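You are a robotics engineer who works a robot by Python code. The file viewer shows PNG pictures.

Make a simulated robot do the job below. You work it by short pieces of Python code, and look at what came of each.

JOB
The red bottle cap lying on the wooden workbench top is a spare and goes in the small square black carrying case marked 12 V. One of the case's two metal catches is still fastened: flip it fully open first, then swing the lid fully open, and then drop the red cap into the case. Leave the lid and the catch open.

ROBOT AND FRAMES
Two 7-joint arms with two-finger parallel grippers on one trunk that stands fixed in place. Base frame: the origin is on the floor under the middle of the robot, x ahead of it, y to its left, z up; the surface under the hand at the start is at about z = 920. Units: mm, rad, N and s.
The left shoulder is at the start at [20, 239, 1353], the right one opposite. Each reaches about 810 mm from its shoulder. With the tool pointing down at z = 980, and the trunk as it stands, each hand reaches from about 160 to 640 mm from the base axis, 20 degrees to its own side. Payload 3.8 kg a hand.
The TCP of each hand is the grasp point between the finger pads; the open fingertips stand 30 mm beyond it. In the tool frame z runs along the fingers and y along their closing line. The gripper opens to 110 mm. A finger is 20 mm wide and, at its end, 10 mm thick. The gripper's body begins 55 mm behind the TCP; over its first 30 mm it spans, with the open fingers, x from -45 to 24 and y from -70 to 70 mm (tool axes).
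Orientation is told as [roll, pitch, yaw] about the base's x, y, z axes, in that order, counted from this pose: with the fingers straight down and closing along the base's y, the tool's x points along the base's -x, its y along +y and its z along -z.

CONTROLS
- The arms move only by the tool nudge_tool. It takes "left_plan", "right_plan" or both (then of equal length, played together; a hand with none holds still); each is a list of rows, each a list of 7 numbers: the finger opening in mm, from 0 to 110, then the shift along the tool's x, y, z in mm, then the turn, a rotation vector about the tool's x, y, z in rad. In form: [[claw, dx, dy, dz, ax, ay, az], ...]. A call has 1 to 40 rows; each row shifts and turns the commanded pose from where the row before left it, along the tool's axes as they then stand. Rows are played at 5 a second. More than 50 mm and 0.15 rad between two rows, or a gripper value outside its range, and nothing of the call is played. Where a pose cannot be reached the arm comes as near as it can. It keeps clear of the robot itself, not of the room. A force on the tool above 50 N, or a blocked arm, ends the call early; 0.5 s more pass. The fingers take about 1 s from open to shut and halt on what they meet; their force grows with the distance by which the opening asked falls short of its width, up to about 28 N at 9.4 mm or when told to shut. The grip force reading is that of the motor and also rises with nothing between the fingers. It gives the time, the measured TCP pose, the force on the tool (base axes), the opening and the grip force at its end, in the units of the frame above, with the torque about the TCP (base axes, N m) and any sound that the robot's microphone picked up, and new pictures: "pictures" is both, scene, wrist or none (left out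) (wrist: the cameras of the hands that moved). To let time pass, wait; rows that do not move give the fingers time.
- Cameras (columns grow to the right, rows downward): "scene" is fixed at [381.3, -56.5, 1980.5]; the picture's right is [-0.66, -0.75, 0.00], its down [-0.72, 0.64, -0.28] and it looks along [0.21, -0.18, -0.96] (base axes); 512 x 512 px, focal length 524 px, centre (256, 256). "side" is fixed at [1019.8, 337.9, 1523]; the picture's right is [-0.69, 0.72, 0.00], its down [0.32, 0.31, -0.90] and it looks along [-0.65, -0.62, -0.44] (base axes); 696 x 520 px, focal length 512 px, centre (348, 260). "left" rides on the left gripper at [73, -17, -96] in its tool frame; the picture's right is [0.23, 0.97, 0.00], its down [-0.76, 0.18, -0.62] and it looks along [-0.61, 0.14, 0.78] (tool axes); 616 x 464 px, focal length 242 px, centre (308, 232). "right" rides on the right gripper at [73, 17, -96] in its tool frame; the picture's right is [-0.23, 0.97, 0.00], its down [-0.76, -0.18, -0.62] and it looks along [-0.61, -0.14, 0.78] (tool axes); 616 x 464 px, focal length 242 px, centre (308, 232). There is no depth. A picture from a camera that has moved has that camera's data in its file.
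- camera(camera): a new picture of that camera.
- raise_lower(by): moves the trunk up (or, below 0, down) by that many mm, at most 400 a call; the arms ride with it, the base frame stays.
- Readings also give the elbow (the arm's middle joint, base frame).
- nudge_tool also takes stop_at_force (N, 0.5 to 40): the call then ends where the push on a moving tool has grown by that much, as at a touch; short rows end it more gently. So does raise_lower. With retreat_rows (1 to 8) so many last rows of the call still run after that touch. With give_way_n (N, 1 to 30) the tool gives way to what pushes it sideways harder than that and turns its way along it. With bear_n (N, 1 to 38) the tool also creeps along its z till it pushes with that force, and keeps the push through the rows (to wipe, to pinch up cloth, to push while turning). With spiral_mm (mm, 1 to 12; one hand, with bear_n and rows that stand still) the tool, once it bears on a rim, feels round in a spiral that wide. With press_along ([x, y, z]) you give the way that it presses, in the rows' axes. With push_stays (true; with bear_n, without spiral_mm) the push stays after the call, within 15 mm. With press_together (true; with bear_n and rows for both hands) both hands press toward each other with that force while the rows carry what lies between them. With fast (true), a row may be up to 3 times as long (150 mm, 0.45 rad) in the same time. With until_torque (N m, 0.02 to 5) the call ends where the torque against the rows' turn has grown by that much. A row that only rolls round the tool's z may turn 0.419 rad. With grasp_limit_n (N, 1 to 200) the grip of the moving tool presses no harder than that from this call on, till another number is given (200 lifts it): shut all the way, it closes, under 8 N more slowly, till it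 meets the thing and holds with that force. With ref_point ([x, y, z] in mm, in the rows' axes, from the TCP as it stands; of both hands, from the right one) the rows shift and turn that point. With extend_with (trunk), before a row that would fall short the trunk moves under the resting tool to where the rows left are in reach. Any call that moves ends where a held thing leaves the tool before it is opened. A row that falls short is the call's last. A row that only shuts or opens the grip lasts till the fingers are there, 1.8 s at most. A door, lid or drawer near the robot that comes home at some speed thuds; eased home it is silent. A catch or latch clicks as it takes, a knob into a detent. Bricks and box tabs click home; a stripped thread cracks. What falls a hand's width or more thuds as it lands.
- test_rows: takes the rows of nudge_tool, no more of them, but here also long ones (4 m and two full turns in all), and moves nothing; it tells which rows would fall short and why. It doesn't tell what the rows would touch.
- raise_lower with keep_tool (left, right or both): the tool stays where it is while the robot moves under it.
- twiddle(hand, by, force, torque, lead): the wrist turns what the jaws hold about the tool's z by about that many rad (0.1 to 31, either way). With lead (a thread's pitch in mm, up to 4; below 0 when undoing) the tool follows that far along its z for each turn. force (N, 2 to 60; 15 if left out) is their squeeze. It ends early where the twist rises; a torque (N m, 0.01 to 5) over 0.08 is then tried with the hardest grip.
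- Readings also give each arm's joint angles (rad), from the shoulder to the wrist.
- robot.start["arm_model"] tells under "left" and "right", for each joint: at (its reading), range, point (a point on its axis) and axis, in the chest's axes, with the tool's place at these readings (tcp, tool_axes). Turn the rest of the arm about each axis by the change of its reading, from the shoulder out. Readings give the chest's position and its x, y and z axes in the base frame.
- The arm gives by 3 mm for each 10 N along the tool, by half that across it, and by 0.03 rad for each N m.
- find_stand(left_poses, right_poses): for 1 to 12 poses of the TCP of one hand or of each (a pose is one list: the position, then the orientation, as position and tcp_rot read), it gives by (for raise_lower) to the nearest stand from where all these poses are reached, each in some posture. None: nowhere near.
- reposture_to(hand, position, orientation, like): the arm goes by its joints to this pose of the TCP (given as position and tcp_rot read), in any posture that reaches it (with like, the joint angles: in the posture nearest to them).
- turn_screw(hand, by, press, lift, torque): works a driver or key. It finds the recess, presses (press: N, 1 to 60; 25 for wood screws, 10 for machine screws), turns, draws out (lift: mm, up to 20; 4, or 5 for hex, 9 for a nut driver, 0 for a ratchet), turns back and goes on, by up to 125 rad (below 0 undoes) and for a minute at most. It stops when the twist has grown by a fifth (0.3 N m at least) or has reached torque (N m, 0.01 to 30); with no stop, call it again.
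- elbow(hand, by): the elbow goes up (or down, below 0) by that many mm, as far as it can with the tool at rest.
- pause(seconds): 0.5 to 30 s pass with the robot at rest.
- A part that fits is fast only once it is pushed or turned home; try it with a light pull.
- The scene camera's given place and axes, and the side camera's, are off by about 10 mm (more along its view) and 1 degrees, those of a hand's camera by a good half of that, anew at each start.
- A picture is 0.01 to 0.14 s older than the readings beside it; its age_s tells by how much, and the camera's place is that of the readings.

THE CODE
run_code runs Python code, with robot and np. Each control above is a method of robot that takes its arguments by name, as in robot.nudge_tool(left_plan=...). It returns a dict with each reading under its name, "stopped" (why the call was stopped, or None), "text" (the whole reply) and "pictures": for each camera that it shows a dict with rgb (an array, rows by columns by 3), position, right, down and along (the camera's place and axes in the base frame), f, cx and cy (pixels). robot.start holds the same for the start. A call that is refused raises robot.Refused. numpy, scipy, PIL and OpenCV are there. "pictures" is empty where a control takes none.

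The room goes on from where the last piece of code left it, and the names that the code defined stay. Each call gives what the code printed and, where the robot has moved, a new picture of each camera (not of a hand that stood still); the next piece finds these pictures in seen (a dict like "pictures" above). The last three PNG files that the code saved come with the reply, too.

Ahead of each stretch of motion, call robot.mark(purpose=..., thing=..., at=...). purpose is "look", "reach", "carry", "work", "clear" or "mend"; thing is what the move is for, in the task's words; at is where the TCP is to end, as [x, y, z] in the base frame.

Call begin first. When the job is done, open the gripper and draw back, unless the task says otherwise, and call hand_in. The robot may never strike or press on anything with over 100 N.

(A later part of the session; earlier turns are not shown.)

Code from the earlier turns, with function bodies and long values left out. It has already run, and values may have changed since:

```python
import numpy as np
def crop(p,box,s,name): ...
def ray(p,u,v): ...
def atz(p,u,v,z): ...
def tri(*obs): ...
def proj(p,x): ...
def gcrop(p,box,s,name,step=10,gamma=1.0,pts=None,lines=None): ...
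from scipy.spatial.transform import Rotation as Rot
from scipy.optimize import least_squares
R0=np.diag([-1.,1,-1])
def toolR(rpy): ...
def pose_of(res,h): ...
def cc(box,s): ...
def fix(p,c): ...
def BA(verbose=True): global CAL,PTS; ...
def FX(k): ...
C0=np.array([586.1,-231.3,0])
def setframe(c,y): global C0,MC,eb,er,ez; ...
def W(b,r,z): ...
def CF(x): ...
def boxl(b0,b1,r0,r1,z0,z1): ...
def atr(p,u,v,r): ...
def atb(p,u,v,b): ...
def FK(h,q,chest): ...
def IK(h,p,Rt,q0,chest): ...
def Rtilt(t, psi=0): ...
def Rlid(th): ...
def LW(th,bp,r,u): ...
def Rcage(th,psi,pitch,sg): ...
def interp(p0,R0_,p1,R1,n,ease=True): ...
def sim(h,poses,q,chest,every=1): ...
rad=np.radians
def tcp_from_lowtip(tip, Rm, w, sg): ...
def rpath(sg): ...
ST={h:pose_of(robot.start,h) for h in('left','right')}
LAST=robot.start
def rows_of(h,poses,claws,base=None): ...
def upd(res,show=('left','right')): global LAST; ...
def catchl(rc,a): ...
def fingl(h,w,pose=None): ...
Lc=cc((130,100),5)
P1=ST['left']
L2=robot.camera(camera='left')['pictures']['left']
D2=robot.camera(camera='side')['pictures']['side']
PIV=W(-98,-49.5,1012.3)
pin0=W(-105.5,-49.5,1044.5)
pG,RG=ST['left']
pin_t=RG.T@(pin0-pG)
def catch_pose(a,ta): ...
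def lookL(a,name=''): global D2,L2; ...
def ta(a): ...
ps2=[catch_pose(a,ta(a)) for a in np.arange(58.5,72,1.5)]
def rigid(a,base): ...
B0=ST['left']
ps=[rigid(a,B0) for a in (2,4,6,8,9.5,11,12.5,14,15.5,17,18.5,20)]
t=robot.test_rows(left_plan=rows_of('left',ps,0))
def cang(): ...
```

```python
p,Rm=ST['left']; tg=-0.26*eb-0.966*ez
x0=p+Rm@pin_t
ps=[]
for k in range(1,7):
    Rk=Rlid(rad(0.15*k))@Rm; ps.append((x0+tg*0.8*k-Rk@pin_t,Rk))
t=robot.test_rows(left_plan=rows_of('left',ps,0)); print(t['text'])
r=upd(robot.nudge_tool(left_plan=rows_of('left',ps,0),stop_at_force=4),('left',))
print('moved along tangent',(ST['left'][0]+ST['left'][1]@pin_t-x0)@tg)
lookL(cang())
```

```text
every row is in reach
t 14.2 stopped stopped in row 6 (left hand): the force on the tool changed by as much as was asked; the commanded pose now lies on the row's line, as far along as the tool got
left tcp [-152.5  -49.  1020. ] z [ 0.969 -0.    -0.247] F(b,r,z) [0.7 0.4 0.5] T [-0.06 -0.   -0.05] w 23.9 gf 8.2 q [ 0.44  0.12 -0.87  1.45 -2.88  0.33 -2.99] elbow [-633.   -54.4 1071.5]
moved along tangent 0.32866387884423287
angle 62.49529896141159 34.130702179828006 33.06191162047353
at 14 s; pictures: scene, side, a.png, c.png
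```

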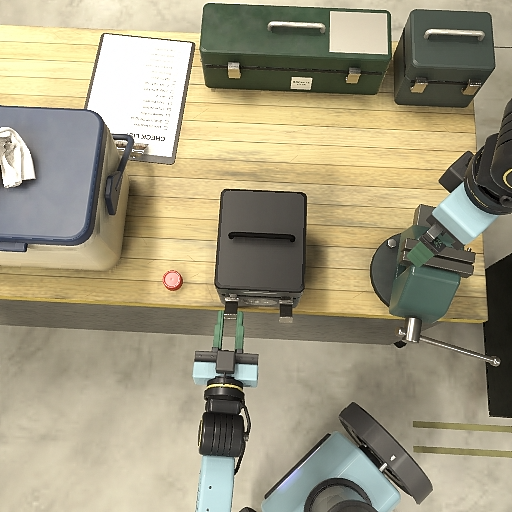

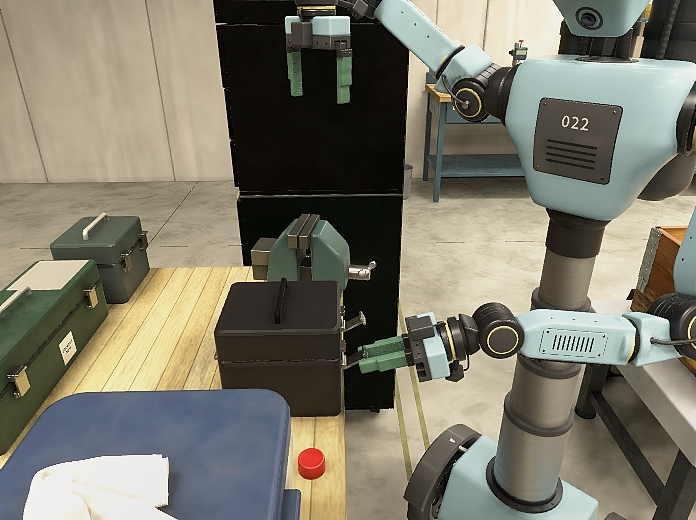

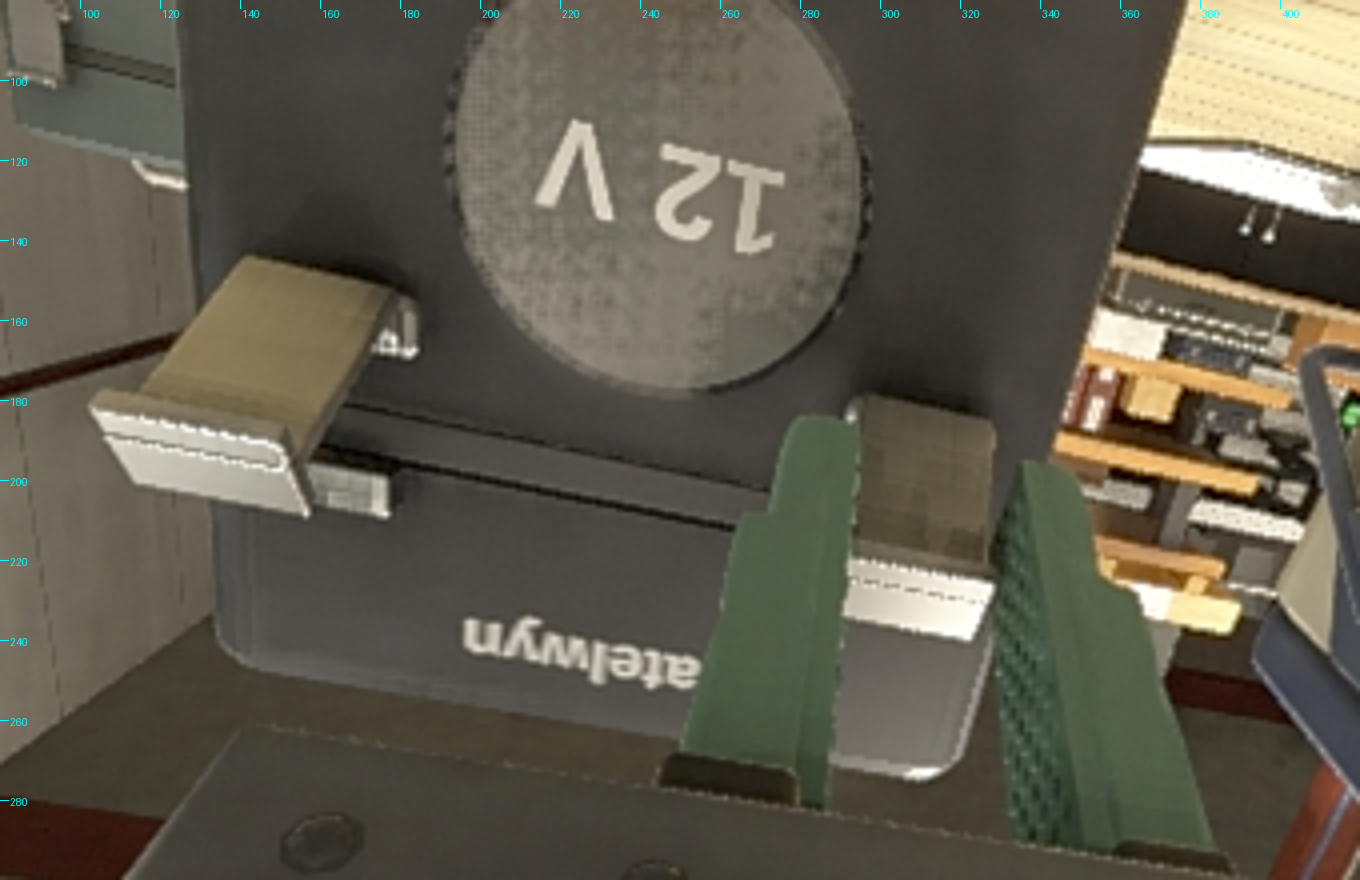

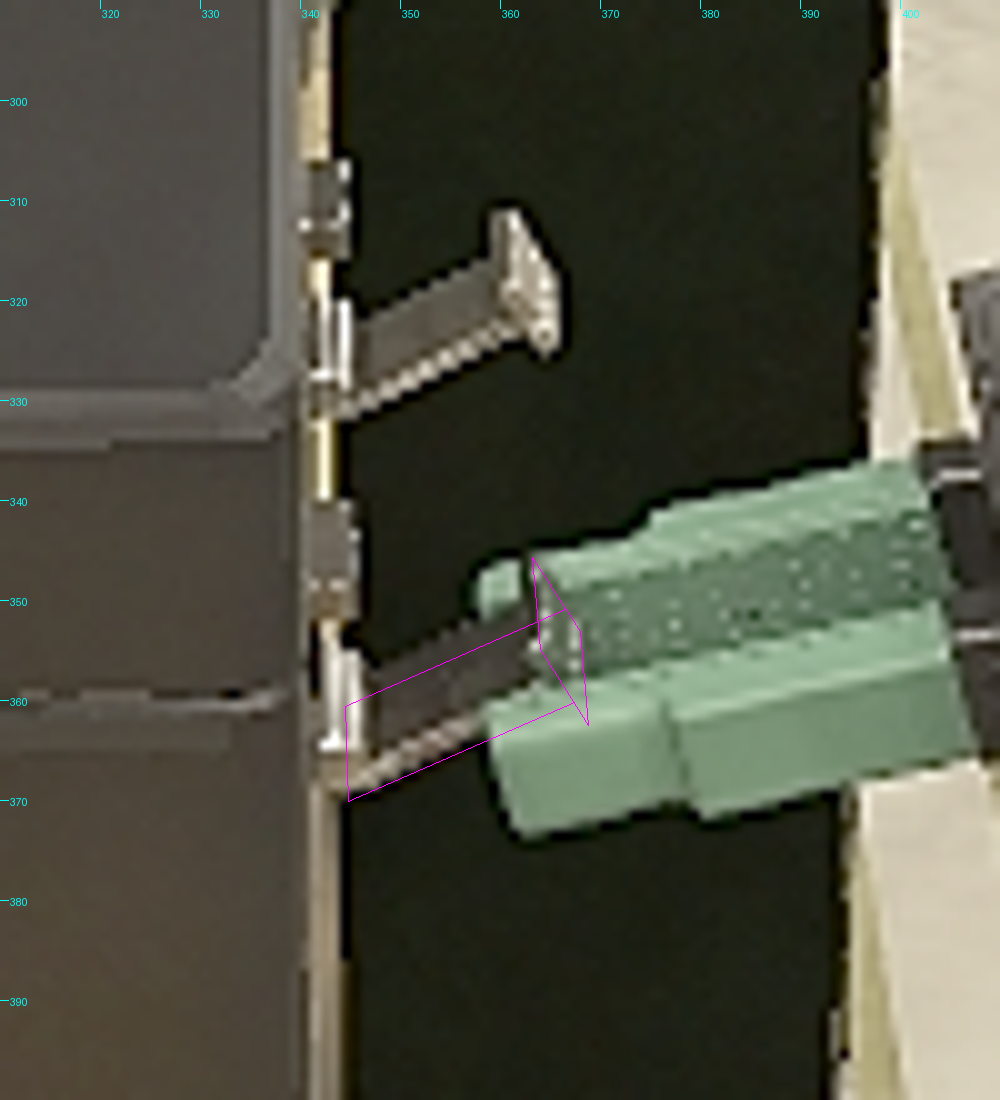

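```python
# cap from the near pictures
import cv2
def redmask(p):
    a=np.asarray(p['rgb']).astype(int); return (a[...,0]>90)&(a[...,0]>1.6*a[...,1])&(a[...,0]>1.6*a[...,2])
def capsil(p,c,rad_,z0,z1):
    th=np.linspace(0,2*np.pi,48,endpoint=False)
    return np.array([proj(p,W(c[0]+rad_*np.cos(t),c[1]+rad_*np.sin(t),z)) for t in th for z in(z0,z1)])
views=[FX('L1'),fix(L2,CAL['left']),FX('D')]
dirs=np.array([[np.cos(t),np.sin(t)] for t in np.linspace(0,2*np.pi,16,endpoint=False)])
sup=[]
for p in views:
    m=redmask(p).astype(np.uint8); n,lab,st,ce=cv2.connectedComponentsWithStats(m)
    uv=proj(p,W(-49,-177,932)); k=1+np.argmin([np.linalg.norm(ce[i]-uv)+(1e3 if st[i,4]<100 else 0) for i in range(1,n)])
    ys,xs=np.nonzero(lab==k); sup.append((np.c_[xs+.5,ys+.5]@dirs.T).max(0)+0.3)
s=least_squares(lambda x:np.concatenate([(capsil(p,x[:2],*x[2:])@dirs.T).max(0)-u for p,u in zip(views,sup)]),[-49,-177,18,922,941])
print('cap b,r,radius,z0,z1',s.x.round(1),np.abs(s.fun).max()); CAP=s.x
# obstacles as boxes in the case frame
OBST={'jaws':[(-52,15),(245,380),(924,1100)],'visefront':[(-118,-45),(245,365),(924,1075)],'screw':[(-165,-100),(255,330),(980,1025)],'anvil':[(0,100),(265,380),(924,1070)],
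'case':[(-93,100),(-79,79),(924,1039)],'bench':[(-97,480),(-900,520),(0,924)],'cab':[(-300,240),(790,1400),(0,2200)]}
def boxd(x,bx):
    lo_=np.array([b[0] for b in bx]);hi_=np.array([b[1] for b in bx]); return np.linalg.norm(np.maximum(0,np.maximum(lo_-x,x-hi_)),axis=-1)
def body_pts(h,q,chest,w=80):
    p,Rm,pt=FK(h,q,chest); o=[]
    for s_ in np.linspace(0,1,8): o.append((pt[3]+(pt[5]-pt[3])*s_,60-15*s_))
    for z in(-190,-160,-130,-110): o.append((p+Rm[:,2]*z,42))
    for x in(-45,24):
        for y in(-70,70):
            for z in(-55,-105): o.append((p+Rm@np.array([x if z==-55 else np.sign(x)*25,y,z]),0))
    o.append((p+Rm@np.array([80,17 if h=='right' else -17,-105]),28))
    return o
def clear(h,q,chest,obst):
    o=body_pts(h,q,chest); X=np.array([MC.T@(a-C0) for a,_ in o]); rr=np.array([b for _,b in o])
    d={k:(boxd(X,bx)-rr).min() for k,bx in obst.items()}; k=min(d,key=d.get); return round(d[k]),k
for dz in(0,-110):
    chest=np.array([0.5,-0.7,1353.1+dz])
    for q0 in([0.9,1.15,-1.5,2.34,-0.3,-0.9,0.0],[0.07,0.89,-0.56,2.34,-0.04,-0.83,-0.68]):
        q=np.array(q0); ps=rpath(-1); print('dz',dz,q0)
        for i,(p,Rm) in enumerate(ps):
            q,e,ea=IK('right',p,Rm,q,chest)
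            if i%3==0 or i>21: print('  ',i,q.round(2),round(e,1),CF(FK('right',q,chest)[2][3]),clear('right',q,chest,OBST))
```

```text
cap b,r,radius,z0,z1 [ -49.3 -178.9   18.9  921.8  943. ] 2.070090003692087
dz 0 [0.9, 1.15, -1.5, 2.34, -0.3, -0.9, 0.0]
   0 [ 0.88  1.15 -1.53  2.34 -0.3  -0.92 -0.02] 0.0 [-107.8  519.  1253.1] (26, 'visefront')
   3 [ 0.97  1.18 -1.45  2.08 -0.07 -0.5   0.08] 0.0 [-102.6  520.6 1271.6] (18, 'jaws')
   6 [ 0.62  1.19 -1.01  1.99 -0.37 -0.22  0.48] 0.0 [-121.3  542.3 1244.9] (21, 'jaws')
   9 [ 0.66  1.19 -0.93  1.84 -0.24  0.08  0.65] 0.0 [-117.4  539.9 1251.9] (32, 'jaws')
   12 [ 0.79  1.16 -0.99  1.64 -0.15  0.33  0.87] 0.0 [-108.   524.3 1258.9] (50, 'jaws')
   15 [ 0.97  1.13 -1.13  1.44 -0.15  0.49  1.17] 0.0 [ -96.2  502.9 1271.8] (68, 'jaws')
   18 [ 1.09  1.03 -1.22  1.16 -0.14  0.69  1.43] 0.0 [ -86.4  469.4 1275.3] (77, 'anvil')
   21 [ 1.18  0.87 -1.28  0.75 -0.12  0.94  1.65] 0.0 [ -80.6  414.  1272.6] (78, 'anvil')
   22 [ 1.21  0.77 -1.3   0.53 -0.12  1.07  1.72] 0.0 [ -81.9  381.4 1271.2] (79, 'anvil')
   23 [ 1.25  0.62 -1.31  0.19 -0.12  1.24  1.78] 3.4 [ -89.6  331.6 1271.8] (78, 'anvil')
dz 0 [0.07, 0.89, -0.56, 2.34, -0.04, -0.83, -0.68]
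   0 [ 0.07  0.89 -0.56  2.34 -0.04 -0.83 -0.68] 0.0 [-196.1  548.3 1140.3] (26, 'visefront')
   3 [ 0.28  0.97 -0.58  2.08  0.4  -0.58 -0.71] 0.0 [-157.   532.8 1173. ] (18, 'jaws')
   6 [ 0.27  1.02 -0.53  2.    0.57 -0.25 -0.63] 0.0 [-154.2  543.3 1184.8] (21, 'jaws')
   9 [ 0.86  1.23 -1.19  1.84  0.76  0.1  -0.29] 0.0 [-109.1  537.4 1274.3] (32, 'jaws')
   12 [ 1.26  1.21 -1.6   1.64  0.53  0.37  0.32] 0.0 [ -93.6  517.6 1308.6] (50, 'jaws')
   15 [ 1.43  1.15 -1.79  1.44  0.45  0.52  0.74] 0.0 [ -84.1  494.6 1325. ] (68, 'jaws')
   18 [ 1.49  1.04 -1.9   1.16  0.44  0.72  1.1 ] 0.0 [ -75.8  459.3 1328.9] (77, 'anvil')
   21 [ 1.45  0.86 -1.95  0.75  0.47  0.97  1.43] 0.0 [ -72.9  404.3 1313.2] (78, 'anvil')
   22 [ 1.4   0.76 -1.96  0.53  0.49  1.1   1.56] 0.0 [ -76.6  374.5 1298.2] (79, 'anvil')
   23 [ 1.32  0.61 -1.96  0.19  0.51  1.25  1.72] 3.4 [ -89.6  331.6 1272.1] (78, 'anvil')
dz -110 [0.9, 1.15, -1.5, 2.34, -0.3, -0.9, 0.0]
   0 [ 1.17  1.23 -1.45  2.49  0.15 -0.98 -0.21] 6.7 [ -97.4  525.4 1193.6] (26, 'visefront')
   3 [ 1.23  1.27 -1.41  2.23  0.45 -0.61 -0.24] 0.0 [ -98.8  533.2 1206.6] (18, 'jaws')
   6 [ 1.08  1.31 -1.23  2.13  0.3  -0.31  0.06] 0.0 [-107.5  550.1 1200.5] (21, 'jaws')
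   9 [ 1.64  1.32 -1.78  1.96  0.59  0.02  0.14] 0.0 [-102.1  545.5 1244. ] (32, 'jaws')
   12 [ 1.93  1.24 -2.11  1.74  0.52  0.31  0.56] 0.0 [ -95.6  527.4 1273.3] (50, 'jaws')
   15 [ 2.02  1.14 -2.26  1.52  0.51  0.5   0.92] 0.0 [ -89.3  502.2 1294.1] (68, 'jaws')
   18 [ 1.99  1.02 -2.33  1.26  0.56  0.7   1.21] 0.0 [ -81.4  466.4 1300.9] (77, 'anvil')
   21 [ 1.86  0.88 -2.36  0.92  0.63  0.93  1.51] 0.0 [ -73.6  418.7 1287. ] (78, 'anvil')
   22 [ 1.8   0.83 -2.36  0.77  0.66  1.02  1.62] 0.0 [ -72.   399.1 1275.1] (79, 'anvil')
   23 [ 1.71  0.76 -2.35  0.58  0.69  1.12  1.75] 0.0 [ -72.1  375.2 1256.6] (79, 'anvil')
dz -110 [0.07, 0.89, -0.56, 2.34, -0.04, -0.83, -0.68]
   0 [ 0.36  0.98 -0.52  2.49  0.31 -1.09 -0.72] 6.7 [-145.7  523.8 1072.3] (25, 'visefront')
   3 [ 0.45  1.01 -0.45  2.23  0.68 -0.85 -0.79] 0.0 [-132.8  520.6 1090.3] (11, 'visefront')
   6 [ 0.38  1.03 -0.34  2.14  0.87 -0.55 -0.77] 0.0 [-137.7  533.2 1092.1] (17, 'visefront')
   9 [ 0.5   1.05 -0.34  1.96  1.46 -0.49 -1.03] 0.0 [-125.7  526.3 1108.2] (12, 'jaws')
   12 [ 0.58  0.94 -0.26  1.74  1.8  -0.66 -1.17] 0.0 [-120.1  494.7 1095.5] (-6, 'jaws')
   15 [ 0.72  0.9  -0.29  1.52  1.9  -0.8  -1.05] 0.0 [-107.5  468.3 1106.1] (-6, 'jaws')
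   18 [ 0.87  0.83 -0.32  1.26  1.98 -0.94 -0.96] 0.0 [ -96.5  437.1 1119.6] (-9, 'jaws')
   21 [ 1.02  0.75 -0.36  0.92  2.03 -1.09 -0.91] 0.0 [ -87.1  399.4 1140.7] (-7, 'jaws')
   22 [ 1.09  0.72 -0.37  0.77  2.04 -1.15 -0.9 ] 0.0 [ -84.3  384.  1151.8] (1, 'jaws')
   23 [ 1.18  0.67 -0.39  0.58  2.04 -1.22 -0.92] 0.0 [ -81.7  365.1 1168.6] (15, 'jaws')
at 14 s; pictures: none, as the robot has not moved
```

```python
def tool_x(p,uv,pose,x):
    o,d=ray(p,*uv); o=pose[1].T@(o-pose[0]); d=pose[1].T@d; return (o+d*(x-o[0])/d[0]).round(1)
for xy in[(1105,493),(1160,505),(1205,632),(1258,655),(1378,975)]: print(tool_x(FX('L1'),Lc(*xy),P1,10))
def finger_pts(w,s):
    o=[]
    for z in np.arange(-30,30.1,2):
        th=10 if z>11 else 15+(11-z)*0.08
        for x in np.linspace(-10,10,7):
            for y in(0,th/2,th): o.append([x,s*(w/2+y),z])
    return np.array(o)
def catch_d(X):
    # distance of case-frame points to the open right catch
    a=rad(60); db=X[:,0]+98; dz=X[:,2]-1012.3
    out=-db*np.cos(a)-dz*np.sin(a); up=-db*np.sin(a)+dz*np.cos(a)
    Y=np.c_[out,X[:,1],up]
    return min(boxd(Y,[(5,7.5),(39.5,64.5),(-3.5,37)]).min(),boxd(Y,[(-3.7,12.5),(39.5,64.5),(34.5,37)]).min(),boxd(X,[(-102.5,-92),(38,66),(1008,1016.8)]).min())
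def Rhook(psi,pit,beta): return Rcage(-rad(beta),rad(psi),rad(pit),-1)
print(MC.T@Rhook(70,20,0))
def hookpose(psi,pit,beta,rc,z0,w,bc=-95):
    Rm=Rhook(psi,pit,beta); s=-np.sign(Rm[2,1])
    return W(bc,rc,z0)-Rm@np.array([10,s*w/2,30]),Rm,s
chest=np.array([0.5,-0.7,1353.1]); out=[]
for psi in(60,66,72,78):
  for pit in(10,16,22,28):
    for beta in(0,8,16):
      p,Rm,s=hookpose(psi,pit,beta,48,1030,84)
      q,e,ea=IK('right',p,Rm,np.array([0.9,1.15,-1.5,2.34,-0.3,-0.9,0.0]),chest)
      cv=clear('right',q,chest,{k:OBST[k] for k in('jaws','visefront','screw')})[0]
      best=None
      for rc in(44,48,52):
        for z0 in(1026,1028,1030,1032):
          p,Rm,s=hookpose(psi,pit,beta,rc,z0,84); X=(p+finger_pts(84,s)@Rm.T-C0)@MC
          dk=boxd(X,[(-101.2,-92),(39.7,62.3),(1038.7,1046)]).min(); dc=catch_d(X)
          c=(round(min(dk,dc),1),rc,z0,round(dk,1),round(dc,1))
          if best is None or c>best: best=c
      out.append((psi,pit,beta,cv,best))
for o in out:
    if o[3]>=15 and o[4][0]>=2: print(o)
```

```text
[10.  21.1 28.1]
[10.  28.2 28. ]
[10.  28.7  2.4]
[10.  34.3  0.1]
[ 10.   34.3 -40.8]
[[ 9.39692621e-01 -1.16977778e-01  3.21393805e-01]
 [ 3.42020143e-01  3.21393805e-01 -8.83022222e-01]
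 [-2.08653677e-16 -9.39692621e-01 -3.42020143e-01]]
(60, 28, 0, 51, (np.float64(2.2), 52, 1030, np.float64(2.2), np.float64(2.2)))
(66, 16, 0, 31, (np.float64(2.0), 52, 1032, np.float64(3.4), np.float64(2.0)))
(66, 22, 0, 40, (np.float64(2.6), 52, 1030, np.float64(3.8), np.float64(2.6)))
(66, 28, 0, 48, (np.float64(2.4), 52, 1028, np.float64(4.1), np.float64(2.4)))
(66, 28, 8, 52, (np.float64(2.4), 52, 1030, np.float64(3.1), np.float64(2.4)))
(66, 28, 16, 54, (np.float64(2.0), 52, 1032, np.float64(2.1), np.float64(2.0)))
(72, 10, 0, 17, (np.float64(2.7), 52, 1032, np.float64(4.7), np.float64(2.7)))
(72, 10, 8, 20, (np.float64(2.5), 52, 1032, np.float64(5.2), np.float64(2.5)))
(72, 16, 0, 30, (np.float64(3.6), 52, 1030, np.float64(5.2), np.float64(3.6)))
(72, 16, 8, 32, (np.float64(3.6), 52, 1032, np.float64(4.0), np.float64(3.6)))
(72, 16, 16, 32, (np.float64(2.2), 52, 1032, np.float64(4.6), np.float64(2.2)))
(72, 22, 0, 38, (np.float64(3.7), 52, 1030, np.float64(3.7), np.float64(3.7)))
(72, 22, 8, 41, (np.float64(2.7), 52, 1032, np.float64(2.7), np.float64(3.8)))
(72, 22, 16, 46, (np.float64(2.6), 52, 1032, np.float64(3.3), np.float64(2.6)))
(72, 28, 0, 47, (np.float64(2.3), 52, 1030, np.float64(2.3), np.float64(3.9)))
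(72, 28, 8, 51, (np.float64(2.3), 52, 1030, np.float64(3.1), np.float64(2.3)))
(72, 28, 16, 56, (np.float64(2.0), 52, 1032, np.float64(2.0), np.float64(2.7)))
(78, 16, 0, 18, (np.float64(3.4), 52, 1032, np.float64(3.4), np.float64(5.2)))
(78, 16, 8, 19, (np.float64(3.6), 52, 1032, np.float64(3.9), np.float64(3.6)))
(78, 16, 16, 21, (np.float64(2.4), 52, 1032, np.float64(4.3), np.float64(2.4)))
(78, 22, 0, 37, (np.float64(3.6), 52, 1030, np.float64(3.9), np.float64(3.6)))
(78, 22, 8, 37, (np.float64(2.6), 52, 1032, np.float64(2.6), np.float64(3.7)))
(78, 22, 16, 38, (np.float64(2.5), 52, 1032, np.float64(3.1), np.float64(2.5)))
(78, 28, 0, 51, (np.float64(2.4), 52, 1030, np.float64(2.4), np.float64(3.9)))
(78, 28, 8, 53, (np.float64(2.2), 52, 1030, np.float64(3.1), np.float64(2.2)))
at 14 s; pictures: none, as the robot has not moved
```

```python
pH,RH,sH=hookpose(70,20,4,50,1030,84)
print(CF(pH),sH)
q_now=np.array(LAST['right_joint angles'])
OB2=dict(OBST); OB2['case']=[(-140,100),(-79,79),(924,1112)]
OB3=dict(OB2); OB3['case']=[(-93,100),(-79,79),(924,1092)]; OB3['catch']=[(-140,-93),(38,66),(1000,1036)]
def tips_clear(h,q,chest,obst,w=110):
    p,Rm,_=FK(h,q,chest); X=(p+np.array([[x,y,z] for x in(-10,10) for y in(-w/2-10,w/2+10) for z in(30,0,-30)])@Rm.T-C0)@MC
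    d={k:boxd(X,bx).min() for k,bx in obst.items()}; k=min(d,key=d.get); return round(d[k]),k
for back,upz in((80,10),):
  pre=pH-back*RH[:,2]+upz*ez-10*eb
  for q0 in([0.9,1.15,-1.5,2.34,-0.3,-0.9,0.0],[0.5,1.1,-1.05,2.34,-0.2,-0.85,-0.3],[0.07,0.89,-0.56,2.34,-0.04,-0.83,-0.68],[0.5,1.1,-1.05,2.34,2.8,0.85,-2.9]):
    qt,e,ea=IK('right',pre,RH,np.array(q0),chest); print('target',qt.round(2),round(e,1),round(ea,3),'elbow',CF(FK('right',qt,chest)[2][3]))
    for s_ in np.linspace(0,1,11):
        q=q_now+(qt-q_now)*s_; print('   ',CF(FK('right',q,chest)[0]),clear('right',q,chest,OB3),tips_clear('right',q,chest,OB3))
```

```text
[-112.6   59.6 1078.6] 1.0
target [ 0.83  1.31 -1.55  2.42 -0.5  -0.76  0.02] 0.0 0.0 elbow [-120.9  562.2 1278. ]
    [ -60.6  232.4 1400.3] (219, 'cab') (270, 'jaws')
    [ -43.3  238.1 1363.3] (185, 'cab') (220, 'jaws')
    [ -31.8  238.2 1327. ] (155, 'cab') (173, 'jaws')
    [ -26.3  232.  1292.6] (132, 'cab') (132, 'jaws')
    [ -26.7  220.2 1260.9] (116, 'cab') (105, 'jaws')
    [ -32.7  204.  1232.2] (108, 'cab') (108, 'jaws')
    [ -44.7  185.3 1205.8] (86, 'jaws') (108, 'jaws')
    [ -62.8  166.1 1181.3] (33, 'jaws') (66, 'jaws')
    [ -87.   148.7 1157.9] (27, 'visefront') (48, 'jaws')
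    [-116.8  135.8 1135.5] (36, 'visefront') (51, 'case')
    [-150.1  130.2 1114.1] (34, 'visefront') (57, 'catch')
target [ 0.37  1.27 -1.05  2.42 -0.4  -0.7  -0.17] 0.0 0.0 elbow [-141.3  578.3 1247.8]
    [ -60.6  232.4 1400.3] (219, 'cab') (270, 'jaws')
    [ -49.9  229.4 1360.7] (190, 'cab') (217, 'jaws')
    [ -44.4  222.  1324.4] (165, 'cab') (170, 'jaws')
    [ -43.1  211.1 1292.1] (145, 'cab') (131, 'jaws')
    [ -45.2  197.7 1263.7] (129, 'cab') (114, 'jaws')
    [ -50.4  183.4 1238.2] (114, 'jaws') (126, 'jaws')
    [ -59.   169.2 1214. ] (96, 'jaws') (122, 'case')
    [ -72.1  156.  1189.8] (44, 'jaws') (82, 'jaws')
    [ -90.9  144.4 1164.8] (35, 'visefront') (56, 'jaws')
    [-116.8  135.4 1139.2] (34, 'visefront') (50, 'case')
    [-150.1  130.2 1114.1] (34, 'visefront') (57, 'catch')
target [-0.12  1.07 -0.46  2.42 -0.11 -0.62 -0.64] 0.0 0.0 elbow [-194.4  596.2 1183.8]
    [ -60.6  232.4 1400.3] (219, 'cab') (270, 'jaws')
    [ -59.9  220.5 1358.2] (193, 'cab') (213, 'jaws')
    [ -63.7  205.2 1324. ] (169, 'cab') (166, 'jaws')
    [ -68.6  188.7 1297.3] (150, 'cab') (138, 'jaws')
    [ -72.7  173.  1275.9] (134, 'cab') (141, 'jaws')
    [ -75.2  159.7 1256.6] (123, 'cab') (148, 'case')
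    [ -77.4  149.5 1235.7] (116, 'cab') (137, 'case')
    [ -82.4  142.3 1210.7] (66, 'jaws') (95, 'case')
    [ -93.8  137.2 1180.8] (43, 'jaws') (57, 'case')
    [-115.6  133.3 1147.5] (34, 'visefront') (45, 'case')
    [-150.1  130.2 1114.1] (34, 'visefront') (57, 'catch')
target [ 1.23  1.29 -1.98  2.42  2.57  0.82 -2.98] 0.1 0.001 elbow [-106.3  545.2 1302.8]
    [ -60.6  232.4 1400.3] (219, 'cab') (270, 'jaws')
    [-102.9  252.7 1377.5] (179, 'cab') (225, 'jaws')
    [-139.3  256.  1378.5] (145, 'cab') (227, 'jaws')
    [-155.5  251.3 1397.9] (120, 'cab') (259, 'jaws')
    [-144.8  246.  1420.6] (104, 'cab') (278, 'jaws')
    [-111.6  240.7 1427.8] (98, 'cab') (291, 'jaws')
    [ -70.5  229.2 1405.9] (102, 'cab') (281, 'jaws')
    [ -41.5  205.7 1352.5] (94, 'jaws') (202, 'jaws')
    [ -42.4  172.2 1276.3] (71, 'jaws') (122, 'jaws')
    [ -80.7  141.1 1192. ] (45, 'visefront') (54, 'case')
    [-150.1  130.2 1114.1] (34, 'visefront') (57, 'catch')
at 14 s; pictures: none, as the robot has not moved
```

```python
Rc=Rtilt(rad(48),rad(4)); dcap=np.cos(rad(4))*eb-np.sin(rad(4))*er
tipc=W(CAP[0],CAP[1],932.5)+7*dcap; pc=tipc-30*Rc[:,2]
pwait=pc-140*Rc[:,2]+160*ez
p,Rm=ST['left']
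def bez(pts,Ra_,Rb_,n,r0=0.,r1=1.):
    pts=[np.array(x,float) for x in pts]; rv=Rot.from_matrix(Ra_.T@Rb_).as_rotvec(); out=[]
    for i in range(1,n+1):
        s=i/n; s=0.35*s+0.65*(0.5-0.5*np.cos(np.pi*s)); c=list(pts)
        while len(c)>1: c=[a+(b-a)*s for a,b in zip(c[:-1],c[1:])]
        k=np.clip((s-r0)/(r1-r0),0,1); out.append((c[0],Ra_@Rot.from_rotvec(rv*k).as_matrix()))
    return out
ps=[(p,Rm),(p,Rm)]+bez([p,p-60*Rm[:,2]+10*ez,W(-200,-110,1140),pwait],Rm,Rc,11)
cl=[38,40,42,44]+list(np.linspace(48,66,9))
rows=rows_of('left',ps,cl)
t=robot.test_rows(left_plan=rows); print(t['text'],np.abs(np.array(rows)[:,1:]).max(0).round(2))
print([CF(x[0]-0+30*x[1][:,2]).tolist() for x in ps[:7]])
if 'every row' in t['text']:
    robot.mark(purpose='clear',thing='opened catch',at=[float(v) for v in pwait])
    r=upd(robot.nudge_tool(left_plan=rows),('left',))
    D3=robot.camera(camera='side')['pictures']['side']
    gcrop(fix(D3,CAL['side']),(310,290,410,400),10,'c.png',10,0.7,lines=catchl(-50,rad(60))+catchl(52,rad(60)))
```

```text
every row is in reach [2.520e+01 1.858e+01 1.390e+01 1.000e-02 6.000e-02 0.000e+00]
[[-123.5, -49.0, 1012.6], [-123.5, -49.0, 1012.6], [-131.1, -49.5, 1015.7], [-141.3, -51.6, 1022.2], [-152.1, -56.7, 1033.4], [-161.0, -66.0, 1049.9], [-166.5, -79.7, 1071.4]]
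t 17.5 stopped None
left tcp [-166.5 -171.6 1206.7] z [ 0.74  -0.051 -0.671] F(b,r,z) [ 0.6 -0.1  0.3] T [-0.01 -0.03  0.02] w 65.9 gf 0.0 q [ 1.17  0.36 -1.05  1.55 -2.22  1.11 -2.82] elbow [-589.6 -201.9 1244.7]
at 17 s; pictures: scene, left, side, c.png
```

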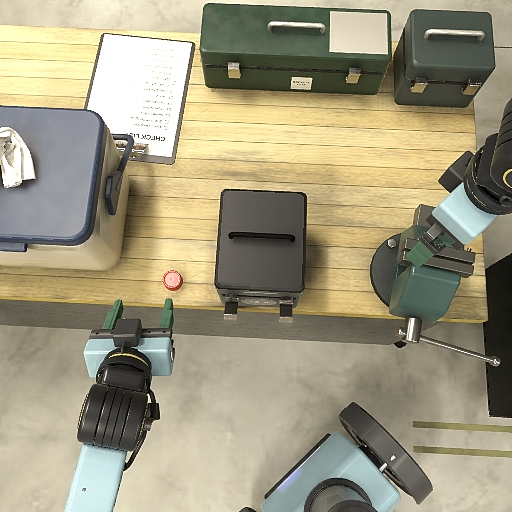

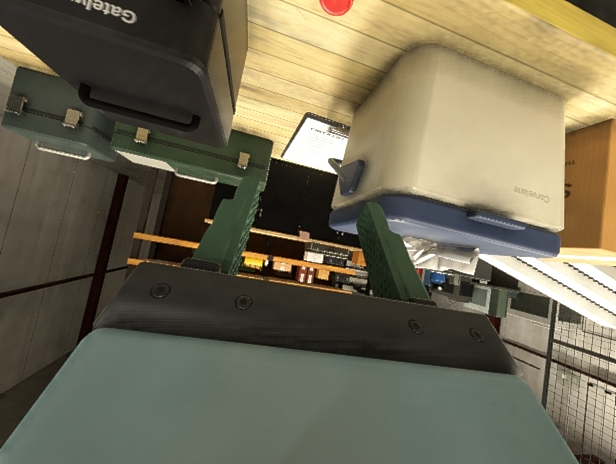

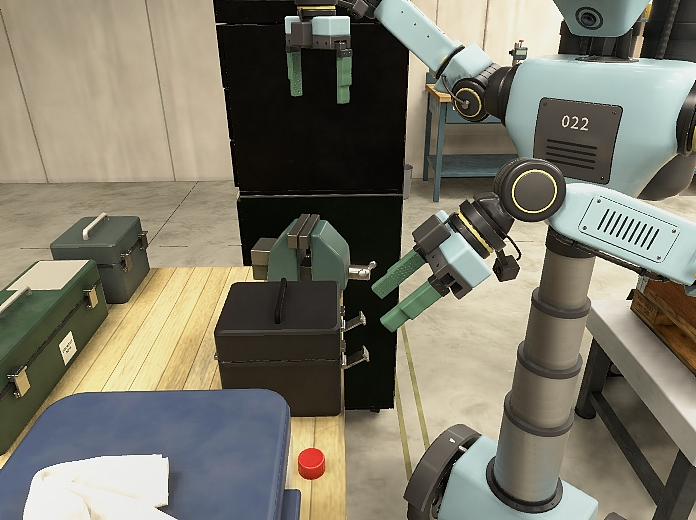

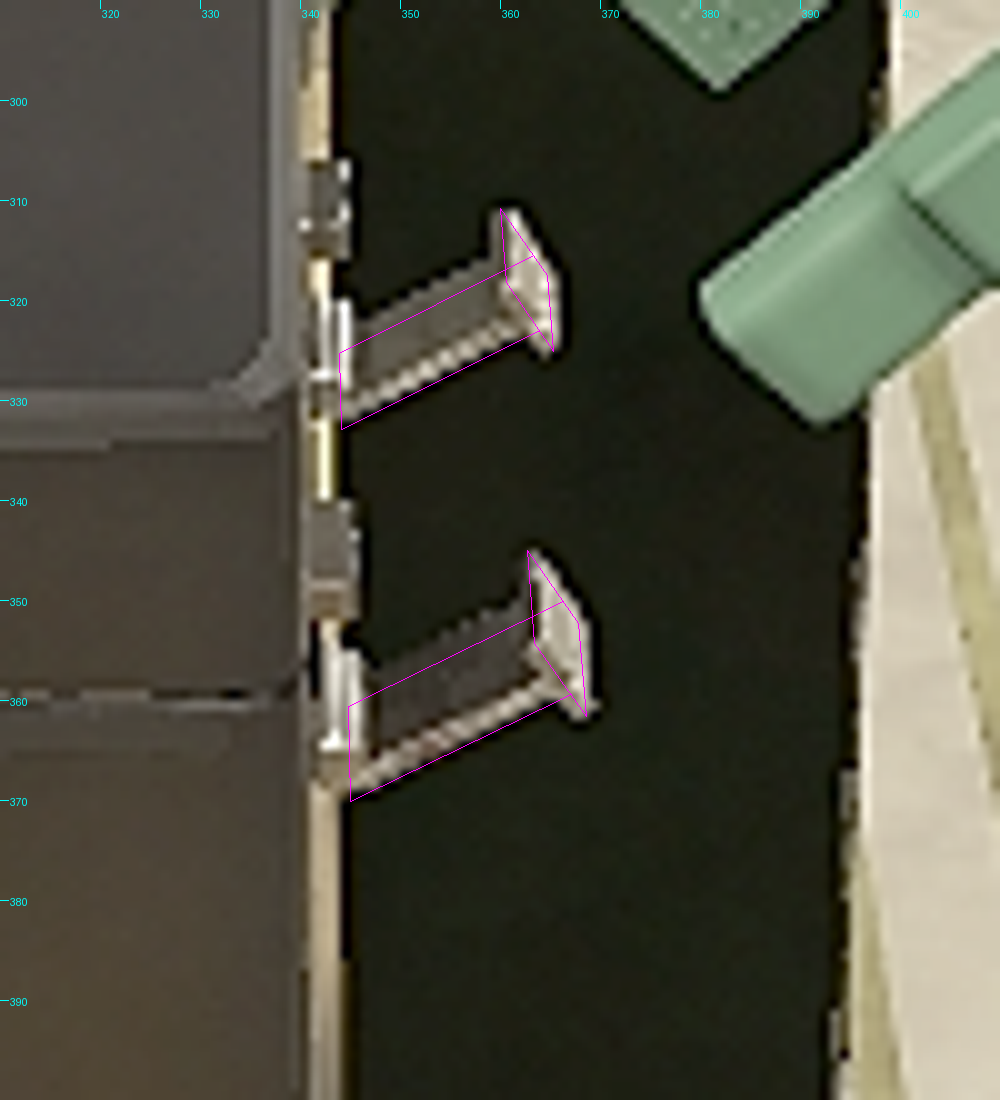

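```python
def rpy_of(Rm): return Rot.from_matrix(Rm@R0.T).as_euler('xyz')
pre=pH-72*RH[:,2]+18*ez-10*eb
qt,e,ea=IK('right',pre,RH,np.array([0.45,1.2,-1.1,2.4,-0.3,-0.75,-0.2]),chest)
q_now=np.array(LAST['right_joint angles'])
print(qt.round(2),e,ea,rpy_of(RH),min(clear('right',q_now+(qt-q_now)*s_,chest,OB3) for s_ in np.linspace(0,1,21)),min(tips_clear('right',q_now+(qt-q_now)*s_,chest,OB3) for s_ in np.linspace(0,1,21)))
robot.mark(purpose='reach',thing='lid of the black case',at=[float(v) for v in pH])
r=upd(robot.reposture_to(hand='right',position=[float(v) for v in pre],orientation=[float(v) for v in rpy_of(RH)],like=[float(v) for v in qt]))
print('aim',CF(pre),Rot.from_matrix(ST['right'][1].T@RH).as_rotvec().round(3))
R2=robot.camera(camera='right')['pictures']['right']; D4=robot.camera(camera='side')['pictures']['side']; P2=ST['right']; w2=r['right_width']
keep=boxl(-101.2,-92,39.7,62.3,1038.7,1046)
ln=catchl(52,rad(60))+keep+fingl('right',w2)
gcrop(fix(R2,CAL['right']),(180,60,480,300),5,'a.png',20,0.6,lines=ln+boxl(-92,93,-78,80,1039,1091))
gcrop(fix(R2,CAL['right']),(180,60,480,300),5,'b.png',20,0.6)
gcrop(fix(D4,CAL['side']),(320,210,420,340),10,'c.png',10,0.7,lines=ln)
```

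```text
[ 0.44  1.26 -1.08  2.42 -0.36 -0.71 -0.19] 0.002728548439098967 2.032948682859712e-05 [-1.2456423   0.06559668  2.00634405] (30, 'visefront') (44, 'case')
t 21.1 stopped None
left tcp [-166.7 -172.1 1206.2] z [ 0.737 -0.051 -0.674] F(b,r,z) [ 0.4  0.2 -0.4] T [-0.02 -0.02 -0.02] w 65.9 gf 0.0 q [ 1.17  0.36 -1.05  1.55 -2.23  1.11 -2.82] elbow [-587.7 -203.2 1247.2]
right tcp [-147.9  122.  1118.3] z [ 0.346 -0.883 -0.318] F(b,r,z) [0.4 1.2 0. ] T [ 0.01  0.02 -0.04] w 109.9 gf 0.1 q [ 0.4   1.26 -1.05  2.41 -0.36 -0.7  -0.2 ] elbow [-140.   571.5 1243.9]
aim [-147.4  123.1 1119.6] [-0.    -0.002 -0.002]
at 21 s; pictures: scene, right, side, a.png, b.png, c.png
```

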